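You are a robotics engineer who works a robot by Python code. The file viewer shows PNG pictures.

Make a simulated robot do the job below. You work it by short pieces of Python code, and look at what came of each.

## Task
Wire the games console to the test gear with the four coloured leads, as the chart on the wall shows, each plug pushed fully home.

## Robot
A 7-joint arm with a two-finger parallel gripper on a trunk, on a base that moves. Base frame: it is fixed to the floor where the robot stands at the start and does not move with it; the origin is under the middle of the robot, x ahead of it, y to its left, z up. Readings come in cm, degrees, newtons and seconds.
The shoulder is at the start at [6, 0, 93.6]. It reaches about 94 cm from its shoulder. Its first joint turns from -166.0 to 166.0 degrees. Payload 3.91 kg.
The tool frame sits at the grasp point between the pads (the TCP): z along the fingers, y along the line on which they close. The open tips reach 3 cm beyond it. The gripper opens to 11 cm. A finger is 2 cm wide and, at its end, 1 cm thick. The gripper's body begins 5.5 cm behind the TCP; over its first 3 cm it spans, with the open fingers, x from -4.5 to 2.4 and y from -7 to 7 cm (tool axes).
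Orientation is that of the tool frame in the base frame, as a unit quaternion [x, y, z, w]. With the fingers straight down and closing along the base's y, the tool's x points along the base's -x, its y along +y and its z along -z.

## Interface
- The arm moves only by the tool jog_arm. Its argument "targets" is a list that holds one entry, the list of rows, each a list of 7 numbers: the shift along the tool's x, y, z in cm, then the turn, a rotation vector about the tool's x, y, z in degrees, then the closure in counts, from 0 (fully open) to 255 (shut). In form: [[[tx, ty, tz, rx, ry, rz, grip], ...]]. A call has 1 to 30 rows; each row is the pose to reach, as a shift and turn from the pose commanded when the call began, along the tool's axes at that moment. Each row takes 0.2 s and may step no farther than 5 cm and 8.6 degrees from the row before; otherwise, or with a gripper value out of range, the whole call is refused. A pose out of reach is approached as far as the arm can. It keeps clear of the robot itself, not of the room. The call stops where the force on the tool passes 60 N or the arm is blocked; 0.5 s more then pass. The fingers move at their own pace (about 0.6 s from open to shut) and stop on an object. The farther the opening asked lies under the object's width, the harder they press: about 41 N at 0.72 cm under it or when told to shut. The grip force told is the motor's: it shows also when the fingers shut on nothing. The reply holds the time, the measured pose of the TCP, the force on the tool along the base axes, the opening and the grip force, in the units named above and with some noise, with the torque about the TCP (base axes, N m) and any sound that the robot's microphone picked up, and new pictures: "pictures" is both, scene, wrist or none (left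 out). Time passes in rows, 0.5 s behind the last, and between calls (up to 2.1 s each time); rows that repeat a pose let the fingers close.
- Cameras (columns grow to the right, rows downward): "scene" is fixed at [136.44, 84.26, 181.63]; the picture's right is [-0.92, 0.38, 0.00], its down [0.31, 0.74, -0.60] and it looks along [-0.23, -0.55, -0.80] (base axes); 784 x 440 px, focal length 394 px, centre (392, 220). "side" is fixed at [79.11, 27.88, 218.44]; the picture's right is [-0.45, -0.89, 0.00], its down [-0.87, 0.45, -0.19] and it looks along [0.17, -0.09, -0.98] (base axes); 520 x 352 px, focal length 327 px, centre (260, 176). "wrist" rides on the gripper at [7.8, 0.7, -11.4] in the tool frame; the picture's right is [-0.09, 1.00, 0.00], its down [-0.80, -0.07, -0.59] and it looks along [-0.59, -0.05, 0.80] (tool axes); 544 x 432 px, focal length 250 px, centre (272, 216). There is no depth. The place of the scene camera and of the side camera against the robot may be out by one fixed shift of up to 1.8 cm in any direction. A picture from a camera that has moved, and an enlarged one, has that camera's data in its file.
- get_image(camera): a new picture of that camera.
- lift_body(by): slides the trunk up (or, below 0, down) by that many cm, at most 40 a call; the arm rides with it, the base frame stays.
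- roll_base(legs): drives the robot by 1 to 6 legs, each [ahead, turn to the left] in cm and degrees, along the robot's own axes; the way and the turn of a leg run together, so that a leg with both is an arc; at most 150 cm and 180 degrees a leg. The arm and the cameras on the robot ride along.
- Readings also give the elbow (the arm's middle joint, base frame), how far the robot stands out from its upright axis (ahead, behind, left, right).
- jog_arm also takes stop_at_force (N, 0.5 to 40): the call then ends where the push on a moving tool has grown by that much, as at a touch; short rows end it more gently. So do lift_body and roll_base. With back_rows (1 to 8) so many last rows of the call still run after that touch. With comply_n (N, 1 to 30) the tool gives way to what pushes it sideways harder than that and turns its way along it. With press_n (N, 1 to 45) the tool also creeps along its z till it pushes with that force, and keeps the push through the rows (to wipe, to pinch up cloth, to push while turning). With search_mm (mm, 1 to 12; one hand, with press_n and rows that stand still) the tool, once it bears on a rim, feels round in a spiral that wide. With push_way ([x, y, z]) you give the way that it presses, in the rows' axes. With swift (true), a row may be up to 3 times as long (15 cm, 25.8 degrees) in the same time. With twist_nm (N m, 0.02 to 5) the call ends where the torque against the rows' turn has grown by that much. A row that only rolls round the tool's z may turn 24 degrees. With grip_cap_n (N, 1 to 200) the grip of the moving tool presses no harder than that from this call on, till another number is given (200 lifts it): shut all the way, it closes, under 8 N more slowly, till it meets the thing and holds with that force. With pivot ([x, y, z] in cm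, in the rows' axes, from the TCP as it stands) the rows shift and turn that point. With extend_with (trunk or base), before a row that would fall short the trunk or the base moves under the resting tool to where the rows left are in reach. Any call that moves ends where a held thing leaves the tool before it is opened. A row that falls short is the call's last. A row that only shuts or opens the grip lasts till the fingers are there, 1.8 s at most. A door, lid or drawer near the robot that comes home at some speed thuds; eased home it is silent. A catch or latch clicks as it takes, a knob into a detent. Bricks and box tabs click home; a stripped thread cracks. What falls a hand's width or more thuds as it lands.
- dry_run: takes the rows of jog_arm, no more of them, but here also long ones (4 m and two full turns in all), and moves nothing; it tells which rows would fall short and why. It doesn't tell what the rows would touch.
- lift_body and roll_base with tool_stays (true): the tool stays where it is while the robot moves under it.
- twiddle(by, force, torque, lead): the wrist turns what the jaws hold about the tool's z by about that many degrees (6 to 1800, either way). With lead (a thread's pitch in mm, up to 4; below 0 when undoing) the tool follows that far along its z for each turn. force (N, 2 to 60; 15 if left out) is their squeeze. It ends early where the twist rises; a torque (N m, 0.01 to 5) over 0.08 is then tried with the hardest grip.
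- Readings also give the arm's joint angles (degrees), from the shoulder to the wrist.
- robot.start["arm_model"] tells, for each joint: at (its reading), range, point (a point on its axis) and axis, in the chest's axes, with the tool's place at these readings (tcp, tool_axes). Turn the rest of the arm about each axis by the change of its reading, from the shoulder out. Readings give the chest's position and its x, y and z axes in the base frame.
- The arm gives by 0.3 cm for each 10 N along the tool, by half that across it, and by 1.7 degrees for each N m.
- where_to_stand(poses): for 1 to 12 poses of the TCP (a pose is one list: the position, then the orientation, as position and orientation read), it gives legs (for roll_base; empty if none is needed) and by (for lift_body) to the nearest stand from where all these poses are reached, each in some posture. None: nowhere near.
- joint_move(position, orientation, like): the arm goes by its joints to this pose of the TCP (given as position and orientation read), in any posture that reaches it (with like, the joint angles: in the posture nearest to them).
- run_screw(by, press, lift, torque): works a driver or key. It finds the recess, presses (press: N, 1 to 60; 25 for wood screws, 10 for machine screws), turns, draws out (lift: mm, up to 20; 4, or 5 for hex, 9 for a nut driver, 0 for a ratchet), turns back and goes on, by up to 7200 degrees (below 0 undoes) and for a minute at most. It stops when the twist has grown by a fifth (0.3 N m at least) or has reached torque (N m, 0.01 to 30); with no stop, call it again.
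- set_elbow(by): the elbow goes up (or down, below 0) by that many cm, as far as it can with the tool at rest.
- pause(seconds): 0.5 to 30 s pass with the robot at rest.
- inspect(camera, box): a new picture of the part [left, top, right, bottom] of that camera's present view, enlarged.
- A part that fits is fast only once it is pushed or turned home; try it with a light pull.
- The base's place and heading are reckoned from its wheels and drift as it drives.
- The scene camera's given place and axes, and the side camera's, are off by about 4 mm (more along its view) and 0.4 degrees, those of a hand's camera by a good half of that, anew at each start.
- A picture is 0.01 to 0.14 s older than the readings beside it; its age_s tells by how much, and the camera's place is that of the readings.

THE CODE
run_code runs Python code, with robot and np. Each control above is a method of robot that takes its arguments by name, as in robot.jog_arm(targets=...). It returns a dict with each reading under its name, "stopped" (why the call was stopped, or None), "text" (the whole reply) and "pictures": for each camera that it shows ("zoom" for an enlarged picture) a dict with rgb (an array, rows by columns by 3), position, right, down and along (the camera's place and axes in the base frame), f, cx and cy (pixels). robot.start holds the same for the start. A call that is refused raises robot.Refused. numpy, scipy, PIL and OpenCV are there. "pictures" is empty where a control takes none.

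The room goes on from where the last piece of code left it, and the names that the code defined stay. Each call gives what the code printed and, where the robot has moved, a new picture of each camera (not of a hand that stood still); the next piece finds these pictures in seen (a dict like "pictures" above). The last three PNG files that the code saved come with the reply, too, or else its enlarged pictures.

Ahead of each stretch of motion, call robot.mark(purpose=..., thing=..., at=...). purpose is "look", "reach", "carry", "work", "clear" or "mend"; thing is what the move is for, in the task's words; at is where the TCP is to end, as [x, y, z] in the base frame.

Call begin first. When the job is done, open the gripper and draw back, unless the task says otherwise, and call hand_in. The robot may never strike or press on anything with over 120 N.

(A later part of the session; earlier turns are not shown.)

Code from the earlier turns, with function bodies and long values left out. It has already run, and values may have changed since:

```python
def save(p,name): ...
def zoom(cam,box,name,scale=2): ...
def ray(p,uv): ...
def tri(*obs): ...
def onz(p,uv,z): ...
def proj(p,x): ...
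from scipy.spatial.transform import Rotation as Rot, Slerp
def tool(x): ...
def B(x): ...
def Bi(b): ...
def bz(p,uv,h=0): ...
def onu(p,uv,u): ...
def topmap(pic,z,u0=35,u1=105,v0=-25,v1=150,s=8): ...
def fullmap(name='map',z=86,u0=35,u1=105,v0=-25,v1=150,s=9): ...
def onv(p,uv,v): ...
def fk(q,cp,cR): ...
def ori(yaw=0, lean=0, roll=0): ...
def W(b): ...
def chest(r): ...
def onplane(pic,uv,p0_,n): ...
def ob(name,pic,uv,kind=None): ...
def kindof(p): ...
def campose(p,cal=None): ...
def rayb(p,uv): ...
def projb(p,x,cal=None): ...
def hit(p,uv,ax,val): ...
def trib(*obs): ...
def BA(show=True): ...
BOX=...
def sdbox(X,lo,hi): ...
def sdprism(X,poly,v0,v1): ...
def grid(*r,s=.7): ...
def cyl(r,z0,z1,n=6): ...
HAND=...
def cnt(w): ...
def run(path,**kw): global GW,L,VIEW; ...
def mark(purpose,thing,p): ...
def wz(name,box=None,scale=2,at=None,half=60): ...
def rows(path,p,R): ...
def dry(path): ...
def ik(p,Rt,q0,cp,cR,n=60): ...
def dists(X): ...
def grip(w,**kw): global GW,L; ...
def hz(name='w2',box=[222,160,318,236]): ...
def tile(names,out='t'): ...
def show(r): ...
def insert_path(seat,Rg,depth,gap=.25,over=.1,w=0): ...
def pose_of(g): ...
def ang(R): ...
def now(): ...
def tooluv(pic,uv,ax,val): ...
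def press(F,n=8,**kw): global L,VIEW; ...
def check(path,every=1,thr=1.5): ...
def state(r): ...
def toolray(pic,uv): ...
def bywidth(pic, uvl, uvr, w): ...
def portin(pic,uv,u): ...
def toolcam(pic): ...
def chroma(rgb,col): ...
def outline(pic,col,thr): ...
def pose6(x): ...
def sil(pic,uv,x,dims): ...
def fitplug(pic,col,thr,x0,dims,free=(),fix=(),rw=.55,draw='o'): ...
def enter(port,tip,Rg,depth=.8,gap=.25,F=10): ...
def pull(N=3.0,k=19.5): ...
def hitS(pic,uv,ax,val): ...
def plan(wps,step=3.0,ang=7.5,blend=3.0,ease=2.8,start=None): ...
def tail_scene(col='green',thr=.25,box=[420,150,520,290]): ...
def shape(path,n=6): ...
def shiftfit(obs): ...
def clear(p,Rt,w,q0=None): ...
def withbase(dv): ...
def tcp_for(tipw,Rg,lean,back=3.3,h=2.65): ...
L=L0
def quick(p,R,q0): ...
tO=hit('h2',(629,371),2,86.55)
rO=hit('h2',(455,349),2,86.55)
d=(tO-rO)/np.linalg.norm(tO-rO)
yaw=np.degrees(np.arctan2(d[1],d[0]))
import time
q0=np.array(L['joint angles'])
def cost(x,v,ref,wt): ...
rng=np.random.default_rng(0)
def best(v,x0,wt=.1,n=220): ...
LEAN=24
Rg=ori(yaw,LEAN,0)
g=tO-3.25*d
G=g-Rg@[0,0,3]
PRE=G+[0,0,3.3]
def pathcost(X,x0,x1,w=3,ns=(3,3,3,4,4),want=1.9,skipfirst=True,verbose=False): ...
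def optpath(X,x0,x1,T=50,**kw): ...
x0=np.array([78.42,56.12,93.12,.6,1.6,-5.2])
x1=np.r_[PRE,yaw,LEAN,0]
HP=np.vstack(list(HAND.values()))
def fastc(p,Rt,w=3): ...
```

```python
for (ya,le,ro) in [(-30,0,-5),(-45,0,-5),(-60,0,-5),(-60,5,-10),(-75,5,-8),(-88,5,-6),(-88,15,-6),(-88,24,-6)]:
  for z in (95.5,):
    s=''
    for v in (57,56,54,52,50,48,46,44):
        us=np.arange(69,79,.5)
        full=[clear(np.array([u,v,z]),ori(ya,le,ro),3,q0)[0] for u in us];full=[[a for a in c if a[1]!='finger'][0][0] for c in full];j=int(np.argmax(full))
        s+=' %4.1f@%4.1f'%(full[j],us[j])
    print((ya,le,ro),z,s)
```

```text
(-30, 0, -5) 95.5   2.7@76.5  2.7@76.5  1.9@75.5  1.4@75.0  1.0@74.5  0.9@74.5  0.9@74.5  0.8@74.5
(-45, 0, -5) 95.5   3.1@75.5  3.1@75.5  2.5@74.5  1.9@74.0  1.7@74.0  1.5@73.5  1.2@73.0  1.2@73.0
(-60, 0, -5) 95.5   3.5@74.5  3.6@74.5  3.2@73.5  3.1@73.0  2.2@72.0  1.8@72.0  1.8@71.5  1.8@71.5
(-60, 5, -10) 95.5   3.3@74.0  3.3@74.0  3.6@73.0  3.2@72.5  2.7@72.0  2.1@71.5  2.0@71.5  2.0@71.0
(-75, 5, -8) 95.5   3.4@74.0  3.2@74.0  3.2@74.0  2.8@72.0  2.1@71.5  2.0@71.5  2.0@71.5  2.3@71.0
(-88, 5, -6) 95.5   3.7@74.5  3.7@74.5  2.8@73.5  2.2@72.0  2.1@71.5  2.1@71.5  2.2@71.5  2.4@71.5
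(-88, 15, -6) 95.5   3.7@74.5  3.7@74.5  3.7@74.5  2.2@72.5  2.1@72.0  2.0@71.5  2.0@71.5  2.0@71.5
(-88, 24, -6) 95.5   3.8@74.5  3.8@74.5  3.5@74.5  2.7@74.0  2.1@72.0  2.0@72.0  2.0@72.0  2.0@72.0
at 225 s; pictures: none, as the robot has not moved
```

```python
GW=3.0
wps=[((77.7,56.0,95.6),ori(-3,1.5,-5)),((76.3,56,96.2),ori(-32,1,-5)),((74.3,54.8,96.2),ori(-55,3,-8)),((72.3,51.5,96),ori(-66,7,-10)),((71.3,46,95.5),ori(-76,11,-9)),((70.4,38,95),ori(-85,17,-5)),(PRE,Rg)]
path=plan(wps,step=2.4,ang=7.0,blend=1.2);check(path,thr=2.3);dry(path);GW=0
```

```text
0 [78.18 56.08 93.94] [(0.5, 'finger', 'cAUDIO'), (0.8, 'finger', 'pAUDIO'), (1.1, 'finger', 'monitor')] [ 94.  48. -26.  99.  27.  36. -43.] 
1 [77.75 56.02 95.3 ] [(1.3, 'finger', 'pAUDIO'), (1.4, 'body', 'speaker'), (1.4, 'finger', 'monitor')] [ 93.  47. -28. 100.  27.  37. -40.] 
2 [77.37 56.   95.74] [(1.5, 'finger', 'monitor'), (1.7, 'finger', 'pAUDIO'), (2.0, 'cam', 'card')] [ 91.  47. -30. 100.  28.  38. -35.] 
3 [77.03 56.   95.89] [(1.6, 'finger', 'monitor'), (1.8, 'finger', 'pAUDIO'), (2.0, 'cam', 'card')] [ 90.  47. -32. 100.  29.  40. -29.] 
4 [76.7  56.   96.03] [(1.7, 'finger', 'monitor'), (1.9, 'finger', 'pAUDIO'), (2.0, 'cam', 'card')] [ 89.  47. -34. 100.  31.  41. -23.] 
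5 [76.35 55.98 96.16] [(1.8, 'finger', 'monitor'), (2.0, 'finger', 'pAUDIO'), (2.2, 'cam', 'card')] [ 88.  48. -36. 101.  32.  42. -18.] 
6 [75.81 55.71 96.2 ] [(2.0, 'finger', 'pAUDIO'), (2.1, 'finger', 'monitor'), (2.5, 'cam', 'card')] [ 86.  48. -38. 101.  33.  43. -12.] 
7 [75.21 55.35 96.2 ] [(1.9, 'finger', 'pAUDIO'), (2.4, 'finger', 'cAUDIO'), (2.5, 'finger', 'monitor')] [ 85.  49. -41. 102.  34.  43.  -6.] 
8 [74.61 54.98 96.2 ] [(1.9, 'finger', 'pAUDIO'), (2.3, 'finger', 'cAUDIO'), (2.9, 'finger', 'monitor')] [ 84.  50. -43. 102.  35.  44.  -0.] 
9 [73.7  53.8  96.14] [(2.2, 'finger', 'cAUDIO'), (2.5, 'finger', 'pAUDIO'), (3.3, 'motor', 'speaker')] [ 83.  51. -45. 103.  36.  44.   5.] 
10 [72.53 51.75 96.01] [(2.0, 'finger', 'cAUDIO'), (3.1, 'body', 'card'), (3.1, 'neck', 'card')] [ 83.  52. -48. 103.  37.  43.   9.] 
11 [71.93 49.48 95.82] [(2.0, 'body', 'speaker'), (2.3, 'finger', 'cAUDIO'), (2.6, 'neck', 'card')] [ 85.  54. -49. 102.  38.  43.  11.] 
12 [71.51 47.14 95.6 ] [(2.0, 'body', 'speaker'), (2.1, 'neck', 'card'), (2.5, 'wrist', 'card')] [ 87.  55. -49. 101.  39.  42.  12.] 
13 [71.16 44.79 95.42] [(1.7, 'neck', 'card'), (1.9, 'wrist', 'card'), (2.5, 'body', 'card')] [ 89.  56. -50. 100.  40.  41.  13.] 
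14 [70.9  42.43 95.28] [(1.4, 'wrist', 'card'), (1.6, 'neck', 'card'), (2.9, 'body', 'speaker')] [ 91.  57. -50.  98.  42.  40.  14.] 
15 [70.63 40.07 95.13] [(1.5, 'wrist', 'card'), (2.3, 'neck', 'card'), (2.4, 'forearm', 'card')] [ 94.  58. -50.  97.  43.  39.  14.] 
20 [68.43 28.47 93.59] [(1.9, 'body', 'sample'), (3.6, 'finger', 'sample'), (4.4, 'forearm', 'card')] [108.  63. -48.  86.  47.  35.  10.] 
21 [67.96 26.17 93.25] [(1.6, 'body', 'sample'), (4.1, 'finger', 'sample'), (4.9, 'forearm', 'card')] [111.  65. -47.  84.  47.  34.   9.] 
22 [67.48 23.86 92.91] [(2.0, 'body', 'sample'), (4.6, 'finger', 'sample'), (5.3, 'forearm', 'card')] [114.  66. -46.  81.  48.  34.   8.] 
24 [66.97 21.38 92.54] [(2.5, 'body', 'sample'), (5.1, 'finger', 'sample'), (5.3, 'elbow', 'card')] [117.  68. -46.  77.  49.  34.   7.] 
rows 25 min clearance 0.5
dry: every row is in reach
at 225 s; pictures: scene, wrist, side
```

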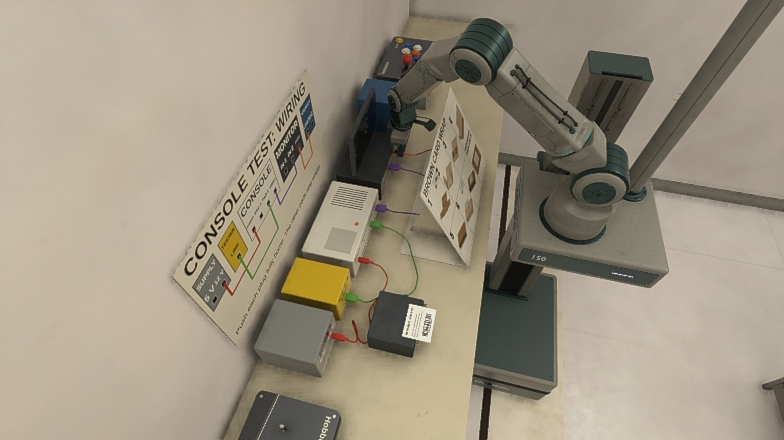

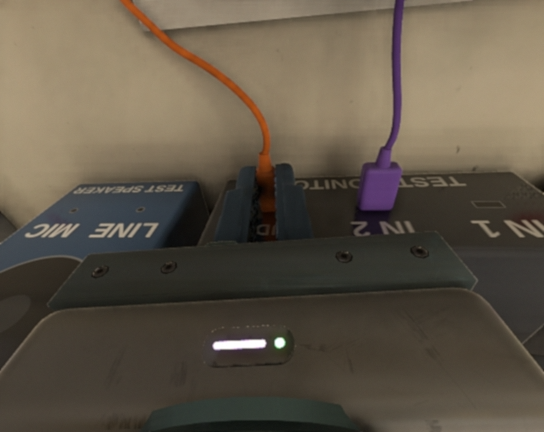

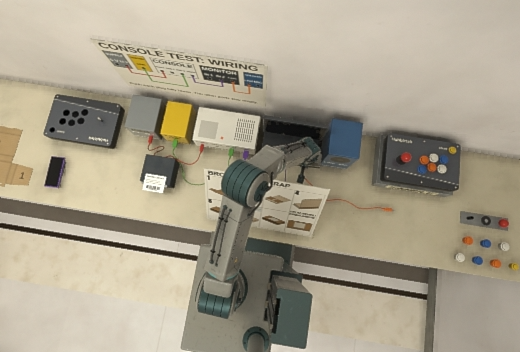

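```python
GW=3.0
wps=[((77.7,56.0,95.6),ori(-3,1.5,-5)),((76.3,56,96.2),ori(-32,1,-5)),((74.3,54.8,96.2),ori(-55,3,-8)),((72.3,51.5,96),ori(-66,5,-10)),((71.4,46,95.5),ori(-75,7,-9.5)),((70.6,41,95.1),ori(-81,10,-8)),((68.0,31,94.3),ori(-86,18,-2)),(PRE,Rg)]
path=plan(wps,step=2.4,ang=7.0,blend=1.2);m=check(path[2:],thr=2.1);ok=dry(path);GW=0
if ok and m>=1.4:
    mark('clear','orange plug in AUDIO',(76.3,56,96.2));grip(3.0)
    path=plan(wps,step=2.4,ang=7.0,blend=1.2)
    mark('reach','free orange plug',PRE);run(path)
    wz('w2',at=(tO+rO)/2,half=48)
```

```text
0 [77.37 56.   95.74] [(1.5, 'finger', 'monitor'), (1.7, 'finger', 'pAUDIO'), (2.0, 'cam', 'card')] [ 91.  47. -30. 100.  28.  38. -35.] 
1 [77.03 56.   95.89] [(1.6, 'finger', 'monitor'), (1.8, 'finger', 'pAUDIO'), (2.0, 'cam', 'card')] [ 90.  47. -32. 100.  30.  40. -29.] 
2 [76.7  56.   96.03] [(1.7, 'finger', 'monitor'), (1.9, 'finger', 'pAUDIO'), (2.0, 'cam', 'card')] [ 89.  47. -34. 100.  31.  41. -23.] 
3 [76.35 55.98 96.16] [(1.8, 'finger', 'monitor'), (2.0, 'finger', 'pAUDIO'), (2.2, 'cam', 'card')] [ 87.  48. -36. 101.  32.  42. -18.] 
4 [75.81 55.71 96.2 ] [(2.0, 'finger', 'pAUDIO'), (2.1, 'finger', 'monitor'), (2.5, 'cam', 'card')] [ 86.  49. -38. 101.  33.  43. -12.] 
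5 [75.21 55.34 96.2 ] [(1.9, 'finger', 'pAUDIO'), (2.4, 'finger', 'cAUDIO'), (2.5, 'finger', 'monitor')] [ 85.  49. -41. 102.  34.  43.  -6.] 
6 [74.6  54.98 96.2 ] [(1.9, 'finger', 'pAUDIO'), (2.3, 'finger', 'cAUDIO'), (2.9, 'finger', 'monitor')] [ 83.  50. -43. 102.  35.  44.  -0.] 
8 [72.52 51.73 96.01] [(2.0, 'finger', 'cAUDIO'), (3.2, 'body', 'card'), (3.3, 'neck', 'card')] [ 84.  53. -47. 102.  37.  45.   8.] 
9 [71.96 49.45 95.81] [(1.7, 'body', 'speaker'), (2.2, 'finger', 'cAUDIO'), (2.9, 'body', 'card')] [ 86.  54. -48. 100.  38.  46.  10.] 
10 [71.58 47.1  95.6 ] [(1.8, 'body', 'speaker'), (2.6, 'neck', 'card'), (2.7, 'body', 'card')] [ 89.  56. -49.  99.  39.  46.  12.] 
22 [66.97 21.38 92.54] [(2.5, 'body', 'sample'), (5.1, 'finger', 'sample'), (5.2, 'elbow', 'card')] [117.  68. -46.  77.  49.  34.   7.] 
rows 23 min clearance 1.5
dry: every row is in reach
t 226.6 tcp [78.42 56.09 93.21] yaw,lean,roll [ 0.56  1.74 -5.23] F [ 0.03 -1.22  0.3 ] T [ 0.04  0.   -0.04] w 3.07 0.2 q [93.9, 48.9, -25.7, 99.2, 27.0, 34.3, -43.6] trunk 0.5 stopped None
   >> mean force: [-0.64, 0.02, -0.42]
   >> joints allow a turn about the tool's z of: [240.0, -190.0]
   >> stops so far: 1
   mean F (bench) [-0.53 -0.36 -0.42]
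t 232.0 tcp [66.33 21.53 92.62] yaw,lean,roll [-88.12  24.21  -0.33] F [ 0.44 -0.42  0.1 ] T [ 0.02  0.01 -0.01] w 3.07 0.1 q [116.3, 67.0, -45.8, 78.7, 48.1, 32.4, 7.7] trunk 0.5 stopped None
   >> joints allow a turn about the tool's z of: [170.0, -210.0]
   >> stops so far: 1
w2 (432, 544, 3) 1416.8 249.3 601.3
at 232 s; pictures: scene, wrist, side, w2.png
```

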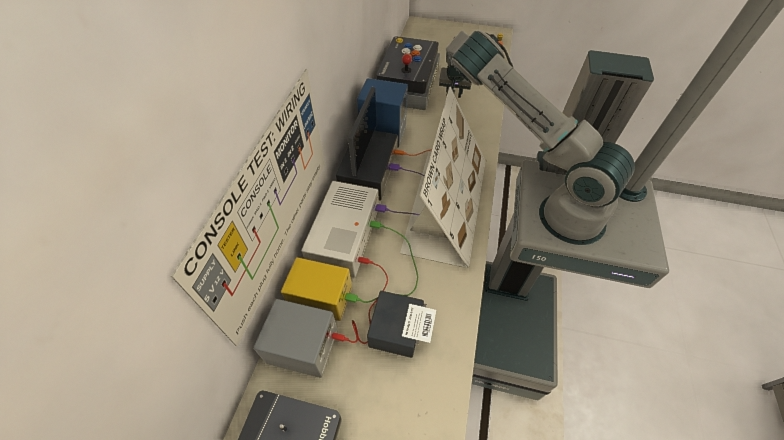

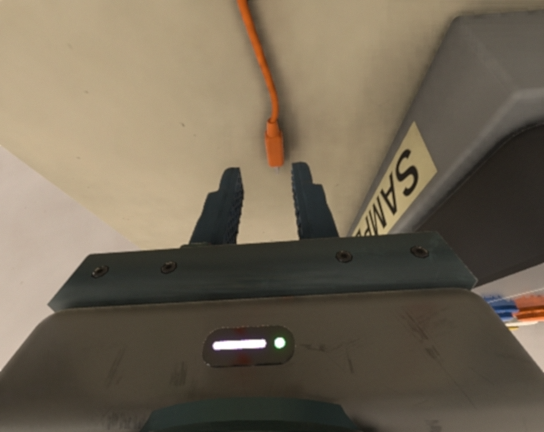

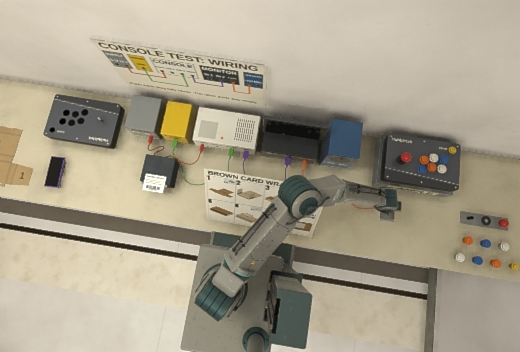

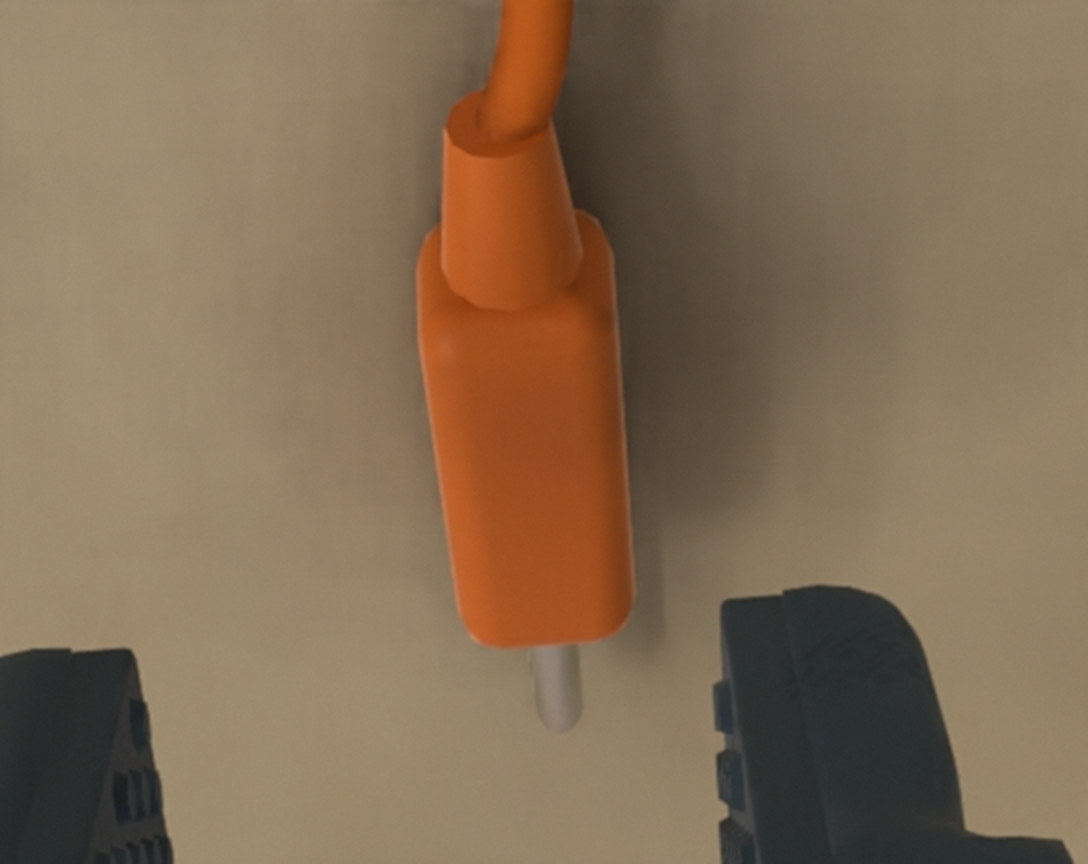

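```python
print(state(L)[0],now()[0])
r=hitS('w2',(497,122),2,86.52);t=hitS('w2',(560,730),2,86.66);d=t-r;d[2]=0;print(r,t,np.linalg.norm(d));d/=np.linalg.norm(d);yaw=np.degrees(np.arctan2(d[1],d[0]));print(yaw)
print('body front top',hitS('w2',(548,644),2,87.08),'body rear top',hitS('w2',(520,345),2,87.05))
```

```text
[66.33 21.53 92.62] [66.32 21.48 92.59]
[66.85 22.1  86.52] [67.04 16.78 86.66] 5.320637702968378
-87.92033401661035
body front top [66.99 18.23 87.08] body rear top [66.91 20.91 87.05]
at 232 s; pictures: none, as the robot has not moved
```

```python
LINE=np.array([80.47,46.37,90.42]);q0=np.array(L['joint angles'])
S=3.0
for le in (22,24,26):
  tipT=ori(0,le,0).T@(np.array([S,0,0.02]))+[0,0,3]
  for ro in (6,9,12,15,18):
    R_=ori(.3,le,ro)
    a=clear(LINE+[1.35,0,0]-R_@tipT,R_,1.5,q0);b=clear(LINE+[-1,0,0]-R_@tipT,R_,1.5,q0)
    print(le,ro,'seated',[x for x in a[0] if x[1]!='finger'][:3],' pre',[x for x in b[0] if x[2]=='card'][:3],a[1].round(0))
```

```text
22 6 seated [(0.9, 'motor', 'speaker'), (1.2, 'forearm', 'card'), (1.4, 'wrist', 'card')]  pre [(0.8, 'wrist', 'card'), (1.3, 'cam', 'card'), (1.3, 'forearm', 'card')] [133.  48.   5.  97.  36.  26. -71.]
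22 9 seated [(0.9, 'motor', 'speaker'), (1.9, 'forearm', 'card'), (2.4, 'wrist', 'card')]  pre [(1.7, 'wrist', 'card'), (1.9, 'cam', 'card'), (1.9, 'forearm', 'card')] [134.  49.   5.  95.  37.  30. -72.]
22 12 seated [(0.9, 'motor', 'speaker'), (2.7, 'body', 'speaker'), (2.8, 'forearm', 'card')]  pre [(2.4, 'cam', 'card'), (2.8, 'forearm', 'card'), (2.8, 'wrist', 'card')] [135.  50.   4.  94.  39.  33. -72.]
22 15 seated [(0.9, 'motor', 'speaker'), (2.6, 'body', 'speaker'), (3.5, 'forearm', 'card')]  pre [(3.0, 'cam', 'card'), (3.6, 'forearm', 'card'), (3.8, 'neck', 'card')] [135.  51.   4.  92.  40.  37. -72.]
22 18 seated [(0.9, 'motor', 'speaker'), (2.6, 'body', 'speaker'), (3.7, 'neck', 'speaker')]  pre [(3.6, 'cam', 'card'), (4.4, 'forearm', 'card'), (4.6, 'neck', 'card')] [136.  52.   4.  90.  40.  41. -72.]
24 6 seated [(1.0, 'forearm', 'card'), (1.2, 'motor', 'speaker'), (1.2, 'wrist', 'card')]  pre [(0.4, 'wrist', 'card'), (1.2, 'forearm', 'card'), (1.3, 'cam', 'card')] [137.  48.   9.  99.  36.  23. -73.]
24 9 seated [(1.2, 'motor', 'speaker'), (1.8, 'forearm', 'card'), (2.1, 'wrist', 'card')]  pre [(1.5, 'wrist', 'card'), (1.8, 'cam', 'card'), (1.8, 'forearm', 'card')] [137.  49.   8.  97.  38.  27. -74.]
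24 12 seated [(1.2, 'motor', 'speaker'), (2.6, 'forearm', 'card'), (3.0, 'body', 'speaker')]  pre [(2.3, 'cam', 'card'), (2.7, 'forearm', 'card'), (2.7, 'wrist', 'card')] [137.  50.   8.  95.  39.  31. -74.]
24 15 seated [(1.2, 'motor', 'speaker'), (3.0, 'body', 'speaker'), (3.4, 'forearm', 'card')]  pre [(2.9, 'cam', 'card'), (3.5, 'neck', 'card'), (3.6, 'forearm', 'card')] [138.  51.   7.  93.  40.  35. -74.]
24 18 seated [(1.2, 'motor', 'speaker'), (3.0, 'body', 'speaker'), (4.1, 'forearm', 'card')]  pre [(3.4, 'cam', 'card'), (4.3, 'neck', 'card'), (4.4, 'forearm', 'card')] [138.  52.   6.  91.  41.  38. -74.]
26 6 seated [(0.8, 'forearm', 'card'), (0.8, 'wrist', 'card'), (1.6, 'motor', 'speaker')]  pre [(0.4, 'wrist', 'card'), (1.2, 'cam', 'card'), (1.3, 'neck', 'card')] [140.  49.  13. 100.  36.  20. -75.]
26 9 seated [(1.6, 'motor', 'speaker'), (1.7, 'forearm', 'card'), (1.9, 'wrist', 'card')]  pre [(1.4, 'wrist', 'card'), (1.7, 'cam', 'card'), (1.8, 'neck', 'card')] [140.  49.  12.  98.  38.  24. -75.]
26 12 seated [(1.6, 'motor', 'speaker'), (2.5, 'forearm', 'card'), (2.9, 'wrist', 'card')]  pre [(2.2, 'cam', 'card'), (2.5, 'neck', 'card'), (2.5, 'wrist', 'card')] [140.  50.  11.  96.  40.  28. -76.]
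26 15 seated [(1.6, 'motor', 'speaker'), (3.3, 'body', 'speaker'), (3.4, 'forearm', 'card')]  pre [(2.7, 'cam', 'card'), (3.3, 'neck', 'card'), (3.6, 'wrist', 'card')] [141.  51.  10.  95.  41.  32. -76.]
26 18 seated [(1.6, 'motor', 'speaker'), (3.3, 'body', 'speaker'), (4.0, 'cam', 'card')]  pre [(3.2, 'cam', 'card'), (4.1, 'neck', 'card'), (4.5, 'forearm', 'card')] [141.  52.   9.  93.  42.  36. -76.]
at 232 s; pictures: none, as the robot has not moved
```

```python
LEAN=23.5;Rg=ori(yaw,LEAN,0);g=t-S*d;g[2]=86.5;G=g-Rg@[0,0,3];print(G)
path=plan([(G,Rg,3.0)],step=1,blend=1);m=check(path)
if m>1:
    mark('reach','free orange plug',G);run(path,stop_at_force=6)
    wz('w3',[222,150,324,231])
```

```text
[66.89 20.98 89.25]
5 [66.89 20.98 89.25] [(2.6, 'body', 'sample'), (2.8, 'elbow', 'card'), (3.9, 'forearm', 'card')] [118.  71. -44.  75.  49.  32.   8.] 
rows 6 min clearance 2.6
t 233.8 tcp [66.89 20.81 89.27] yaw,lean,roll [-87.63  23.54   0.21] F [ 0.14 -0.02  0.2 ] T [ 0.01 -0.04  0.  ] w 3.07 0.0 q [118.4, 70.6, -43.5, 75.3, 49.1, 31.3, 7.6] trunk 0.5 stopped None
   >> joints allow a turn about the tool's z of: [170.0, -210.0]
   >> stops so far: 1
w3 (432, 544, 3) 1333.5 266.7 352.0
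at 234 s; pictures: scene, wrist, side, w3.png
```

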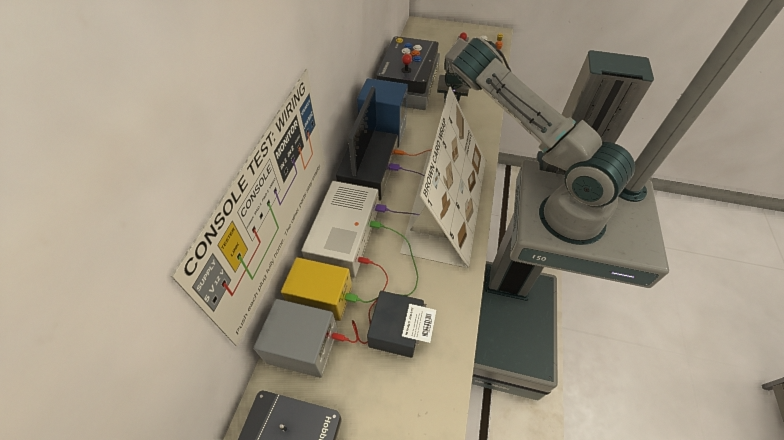

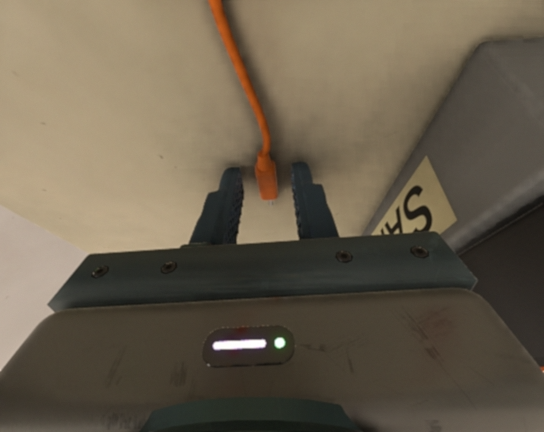

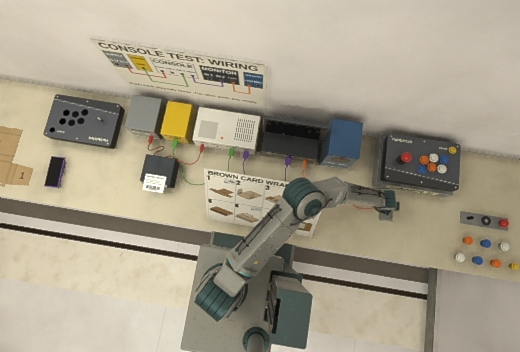

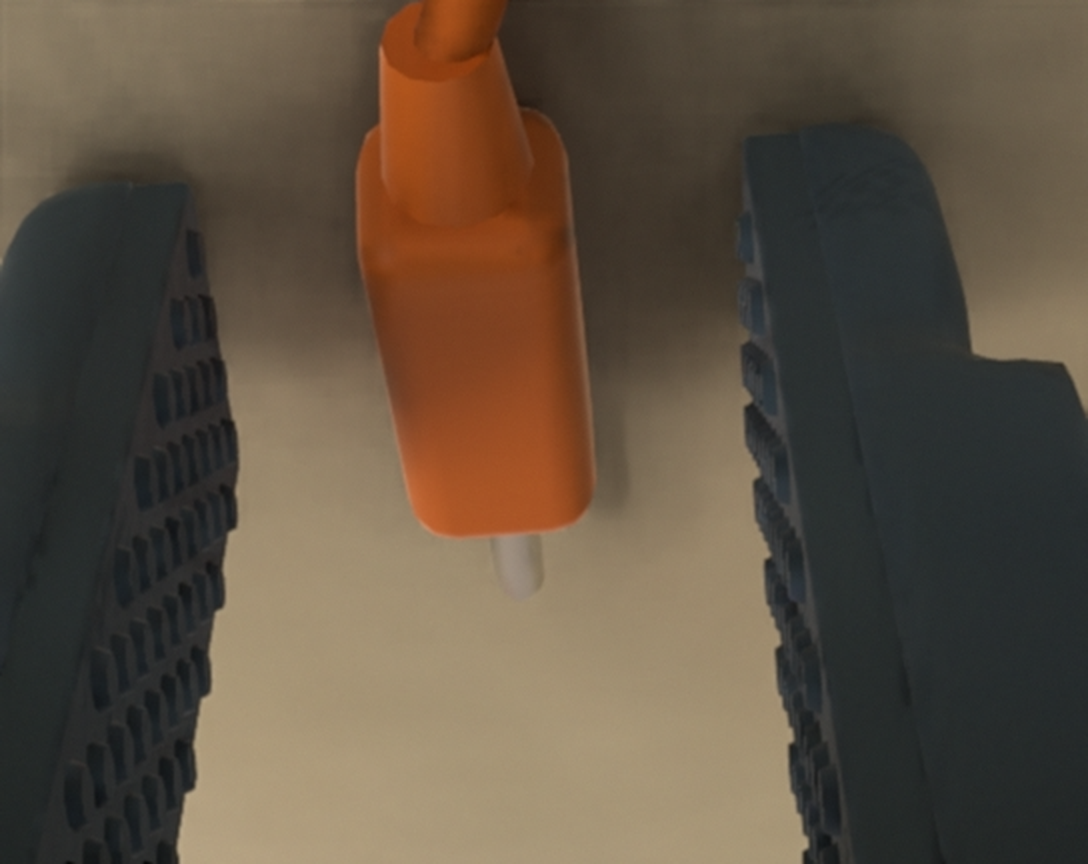

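```python
p,R=state(L);t3=hitS('w3',(520,599),2,86.66);print('tip',t3,'fingertip',p+R@[0,0,3],'front top',hitS('w3',(505,534),2,87.08),'relief',hitS('w3',(438,39),2,86.52))
grip(0)
wz('w4',[222,150,324,231])
p4,R4=state(L);print(p4,R4.T@(np.array([t3[0],t3[1],86.52])-p4))
```

```text
tip [67.03 16.65 86.66] fingertip [66.95 19.62 86.52] front top [66.99 18.1  87.08] relief [66.85 21.98 86.52]
t 234.4 tcp [66.95 20.88 89.17] yaw,lean,roll [-87.61  23.13   0.24] F [-0.29  0.9  -0.3 ] T [-0.03 -0.01  0.01] w 1.06 41.1 q [118.6, 70.7, -43.5, 74.9, 48.9, 32.0, 7.7] trunk 0.5 stopped None
   >> mean force: [0.05, 0.22, 0.45]
   >> joints allow a turn about the tool's z of: [170.0, -210.0]
   >> stops so far: 1
   mean F (bench) [-0.09  0.21  0.45]
w4 (432, 544, 3) 1333.5 266.7 352.0
[66.95 20.88 89.17] [-2.85 -0.11  4.1 ]
at 234 s; pictures: scene, wrist, side, w4.png
```

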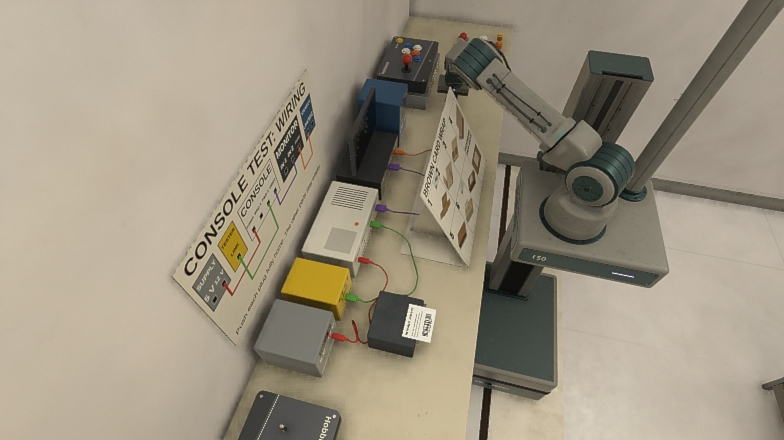

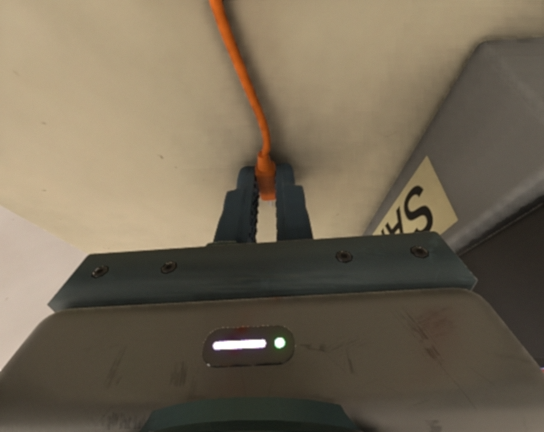

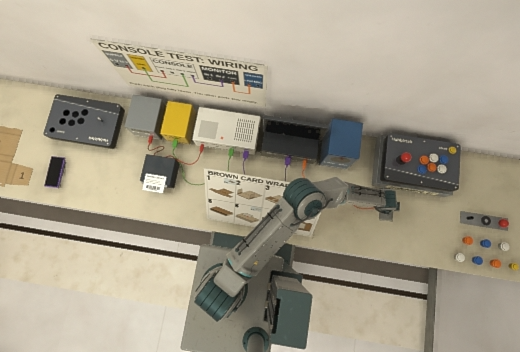

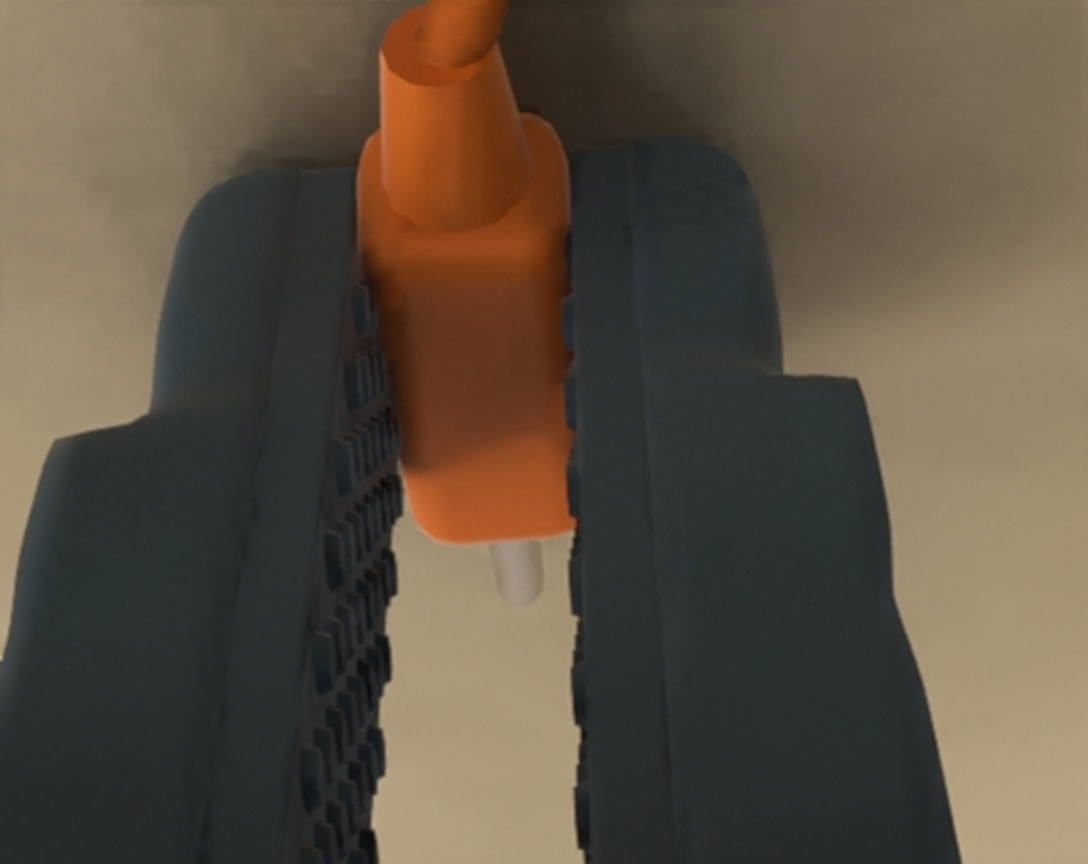

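```python
TIP=np.array([-2.8,-.08,4.15]);LEAN=23.4;Rl=ori(.3,LEAN,11.5)
END=LINE+[-.9,0,0]-Rl@TIP;print(END)
wps=[((67.3,21.6,92.3),ori(-81,LEAN,0)),((70,27.5,93.5),ori(-50,20,1)),((73,35,93.4),ori(-18,21,7)),((74.6,42,93.2),ori(-3,LEAN,11.5)),(END,Rl)]
path=plan(wps,step=2.0,ang=6.5,blend=2);m=check(path,thr=3);ok=dry(path)
print([ (p+R@TIP).round(1) for p,R,w in path[::3]])
```

```text
[75.35 45.89 93.08]
0 [67.03 21.04 89.86] [(2.4, 'body', 'sample'), (3.6, 'elbow', 'card'), (4.6, 'forearm', 'card')] [119.  70. -43.  75.  49.  32.   6.] 
1 [67.2  21.4  91.13] [(2.3, 'body', 'sample'), (5.1, 'elbow', 'card'), (5.5, 'finger', 'sample')] [119.  68. -42.  77.  48.  32.   2.] 
2 [67.58 22.21 92.25] [(2.0, 'body', 'sample'), (5.1, 'finger', 'sample'), (5.7, 'motor', 'sample')] [120.  65. -39.  79.  48.  30.  -4.] 
3 [68.1  23.36 92.66] [(1.8, 'body', 'sample'), (4.5, 'finger', 'sample'), (5.2, 'motor', 'sample')] [121.  62. -36.  81.  47.  29. -11.] 
4 [68.66 24.57 92.9 ] [(1.6, 'body', 'sample'), (3.9, 'finger', 'sample'), (4.6, 'motor', 'sample')] [122.  60. -32.  83.  47.  28. -19.] 
5 [69.22 25.79 93.15] [(1.8, 'body', 'sample'), (3.3, 'finger', 'sample'), (4.2, 'motor', 'sample')] [124.  58. -29.  84.  46.  28. -25.] 
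6 [69.78 27.04 93.37] [(2.7, 'finger', 'sample'), (2.8, 'body', 'sample'), (3.8, 'motor', 'sample')] [125.  56. -25.  85.  46.  28. -32.] 
7 [70.36 28.4  93.47] [(2.1, 'finger', 'sample'), (3.5, 'motor', 'sample'), (3.8, 'body', 'sample')] [127.  54. -21.  87.  45.  27. -39.] 
8 [70.95 29.87 93.47] [(2.6, 'finger', 'sample'), (3.6, 'motor', 'sample'), (4.5, 'body', 'sample')] [130.  53. -17.  88.  45.  27. -45.] 
17 [75.22 45.19 93.1 ] [(2.7, 'cam', 'card'), (3.0, 'forearm', 'card'), (3.0, 'wrist', 'card')] [137.  48.   5.  98.  43.  31. -79.] 
18 [75.35 45.89 93.08] [(2.2, 'cam', 'card'), (2.4, 'wrist', 'card'), (2.5, 'forearm', 'card')] [137.  48.   5.  99.  43.  30. -79.] 
rows 19 min clearance 1.6
dry: every row is in reach
[array([67.2, 16.8, 87.1]), array([69.3, 19.4, 89.9]), array([72.2, 23.8, 90.5]), array([75. , 29.2, 90.5]), array([77.3, 35.3, 90.5]), array([78.8, 42. , 90.5]), array([79.6, 46.4, 90.4])]
at 234 s; pictures: scene, wrist, side
```

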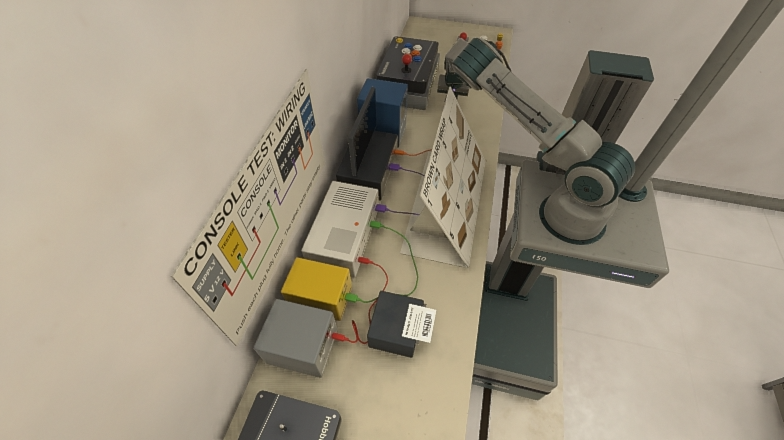

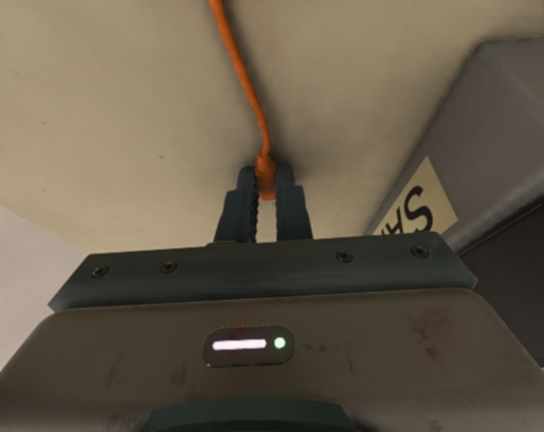

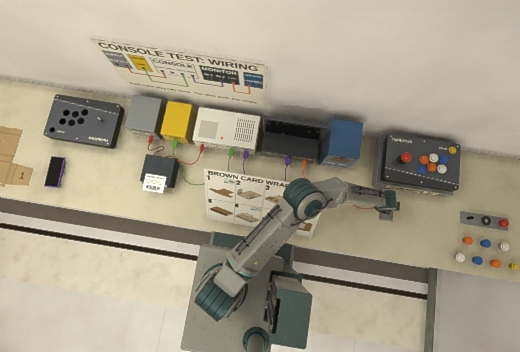

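```python
END=LINE+[-1.05,-.1,0]-Rl@TIP
wps=[((67.0,21.6,92.3),ori(-82,LEAN,0)),((68.7,28,93.5),ori(-52,20,1)),((72.5,35.5,93.4),ori(-19,21,7)),((74.5,42,93.2),ori(-3,LEAN,11.5)),(END,Rl)]
path=plan(wps,step=1.8,ang=6,blend=2);m=check(path,thr=2.3)
if m>1.8 and dry(path):
    mark('carry','orange plug to LINE',END);run(path)
    wz('w5',[222,160,324,241]);wz('w6',[246,184,298,225])
```

```text
20 [75.2  45.79 93.08] [(2.3, 'cam', 'card'), (2.5, 'wrist', 'card'), (2.6, 'forearm', 'card')] [138.  48.   6.  99.  43.  30. -79.] 
rows 21 min clearance 2.3
dry: every row is in reach
t 239.1 tcp [75.37 45.72 92.84] yaw,lean,roll [ 0.21 23.44 11.34] F [ 0.32 -0.26 -0.7 ] T [ 0.02  0.01 -0.02] w 1.06 41.1 q [136.9, 48.2, 5.0, 99.4, 43.8, 29.8, -79.4] trunk 0.5 stopped None
   >> joints allow a turn about the tool's z of: [270.0, -30.0]
   >> stops so far: 1
w5 (432, 544, 3) 1333.5 266.7 298.7
w6 (432, 544, 3) 2615.7 272.0 336.3
at 239 s; pictures: scene, wrist, side, w5.png, w6.png
```

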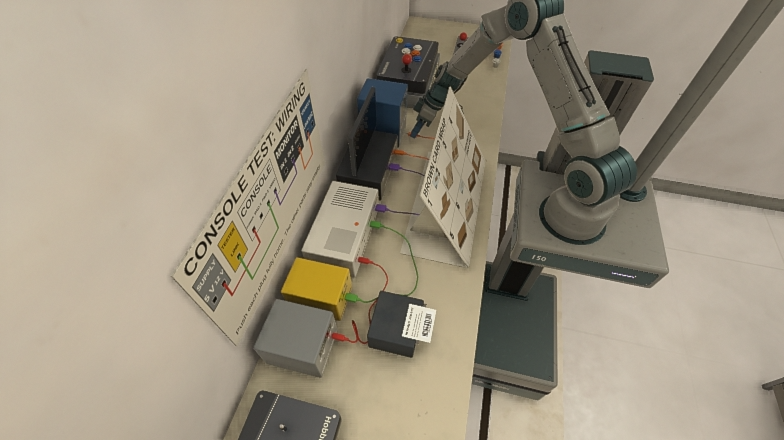

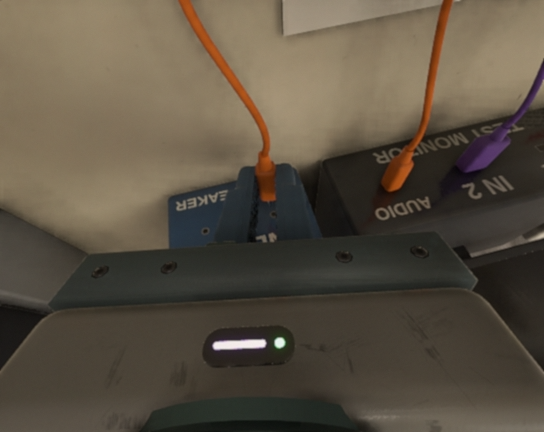

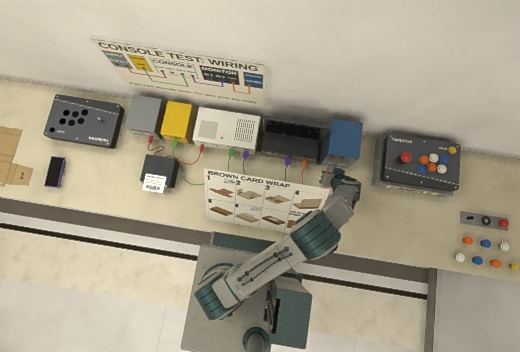

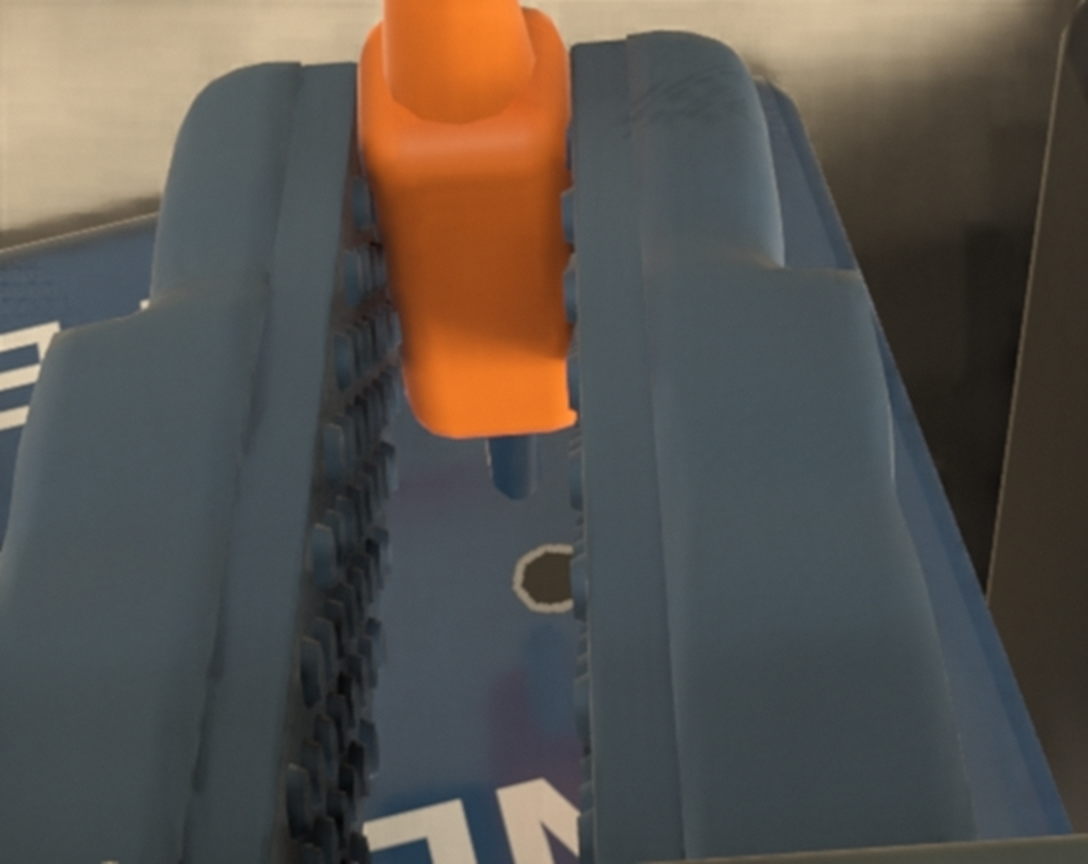

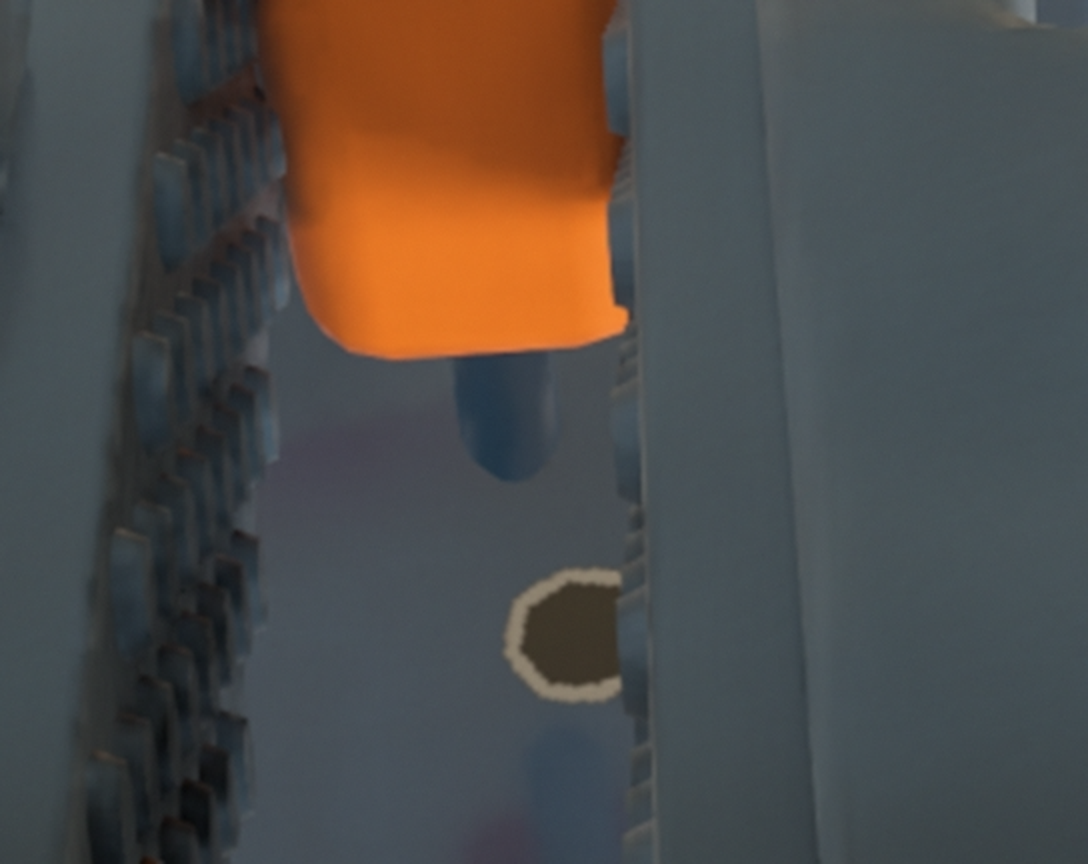

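```python
p,R=state(L);print('tip by grasp',p+R@TIP)
print('port @u',hitS('w6',(584,635),0,80.47),'@z',hitS('w6',(584,635),2,90.44))
print('foot of tip',hitS('w6',(542,611),0,80.47))
# tip centre in tool coords
tc=tooluv('w6',(511,443),2,4.10);print('tip centre tool',tc,p+R@tc)
o,dd=toolray('w6',(570,765));o=p+R@o;dd=R@dd;a=p+R@tc
A=np.array([dd,[-1,-.004,0]]).T;s_=np.linalg.lstsq(A,a-o,rcond=None)[0];print('mirror dist',s_,'miss',o+dd*s_[0]-a-np.array([1,.004,0])*s_[1],'face u',a[0]+s_[1]/2)
wz('w7',[180,210,232,251]);wz('w8',[365,140,435,196])
```

```text
tip by grasp [79.59 46.19 90.19]
port @u [80.47 46.34 90.47] @z [80.51 46.35 90.44]
foot of tip [80.47 46.22 90.32]
tip centre tool [-2.71 -0.05  4.1 ] [79.49 46.21 90.2 ]
mirror dist [20.66  2.37] miss [-0.    0.02  0.  ] face u 80.67723438886968
w7 (432, 544, 3) 2615.7 962.5 64.3
w8 (432, 544, 3) 1928.8 -715.4 586.3
at 239 s; pictures: w7.png, w8.png
```

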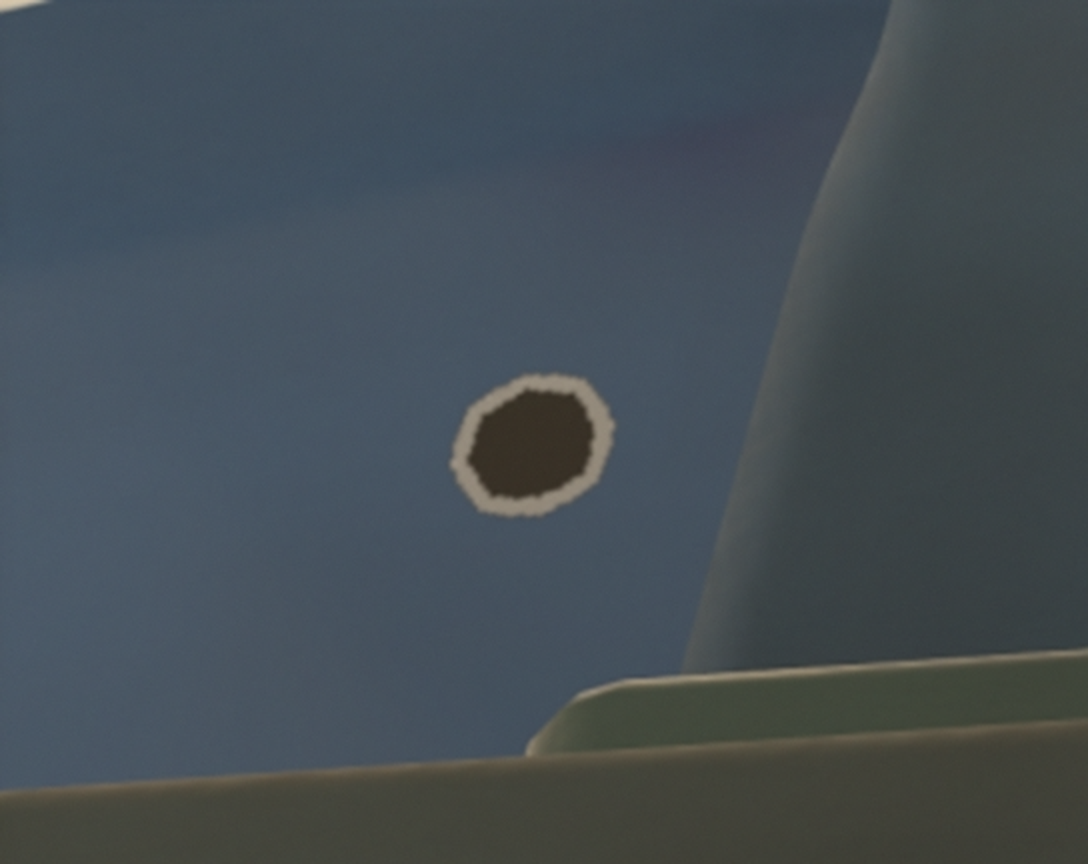

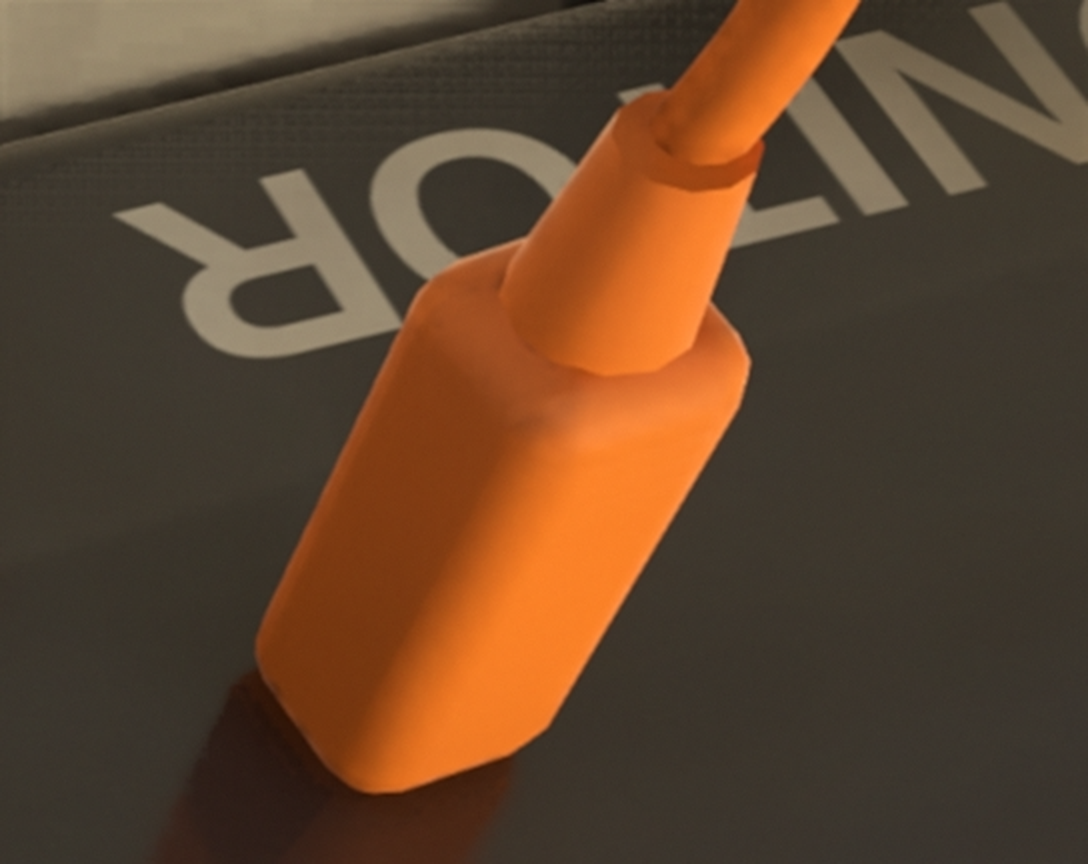

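```python
TIP=np.array([-2.82,-.05,4.15]);p,R=state(L);a=p+R@TIP;PORT=np.array([80.56,a[1]+.125,a[2]+.17]);print(a,PORT)
mark('work','orange plug into LINE',PORT+[1.35,0,0]-Rl@TIP)
enter(PORT,TIP,Rl,depth=1.0,F=9)
wz('w5',[222,160,324,241])
```

```text
[79.61 46.22 90.2 ] [80.56 46.34 90.37]
14 [77.33 45.84 93.02] [(1.1, 'finger', 'speaker'), (1.4, 'motor', 'speaker'), (2.4, 'forearm', 'card')] [135.  50.   4.  96.  43.  32. -76.] 
rows 15 min clearance 1.1
t 242.4 tcp [77.25 45.92 93.01] yaw,lean,roll [ 0.17 22.98 11.39] F [-4.02 -0.1  -3.8 ] T [-0.    0.26  0.01] w 1.06 40.6 q [134.3, 49.1, 3.5, 96.5, 42.7, 31.2, -76.1] trunk 0.5 stopped None
   >> joints allow a turn about the tool's z of: [260.0, -40.0]
   >> stops so far: 1
tip - port [ 0.91  0.08 -0.04]
w5 (432, 544, 3) 1333.5 266.7 298.7
at 242 s; pictures: scene, wrist, side, w5.png
```

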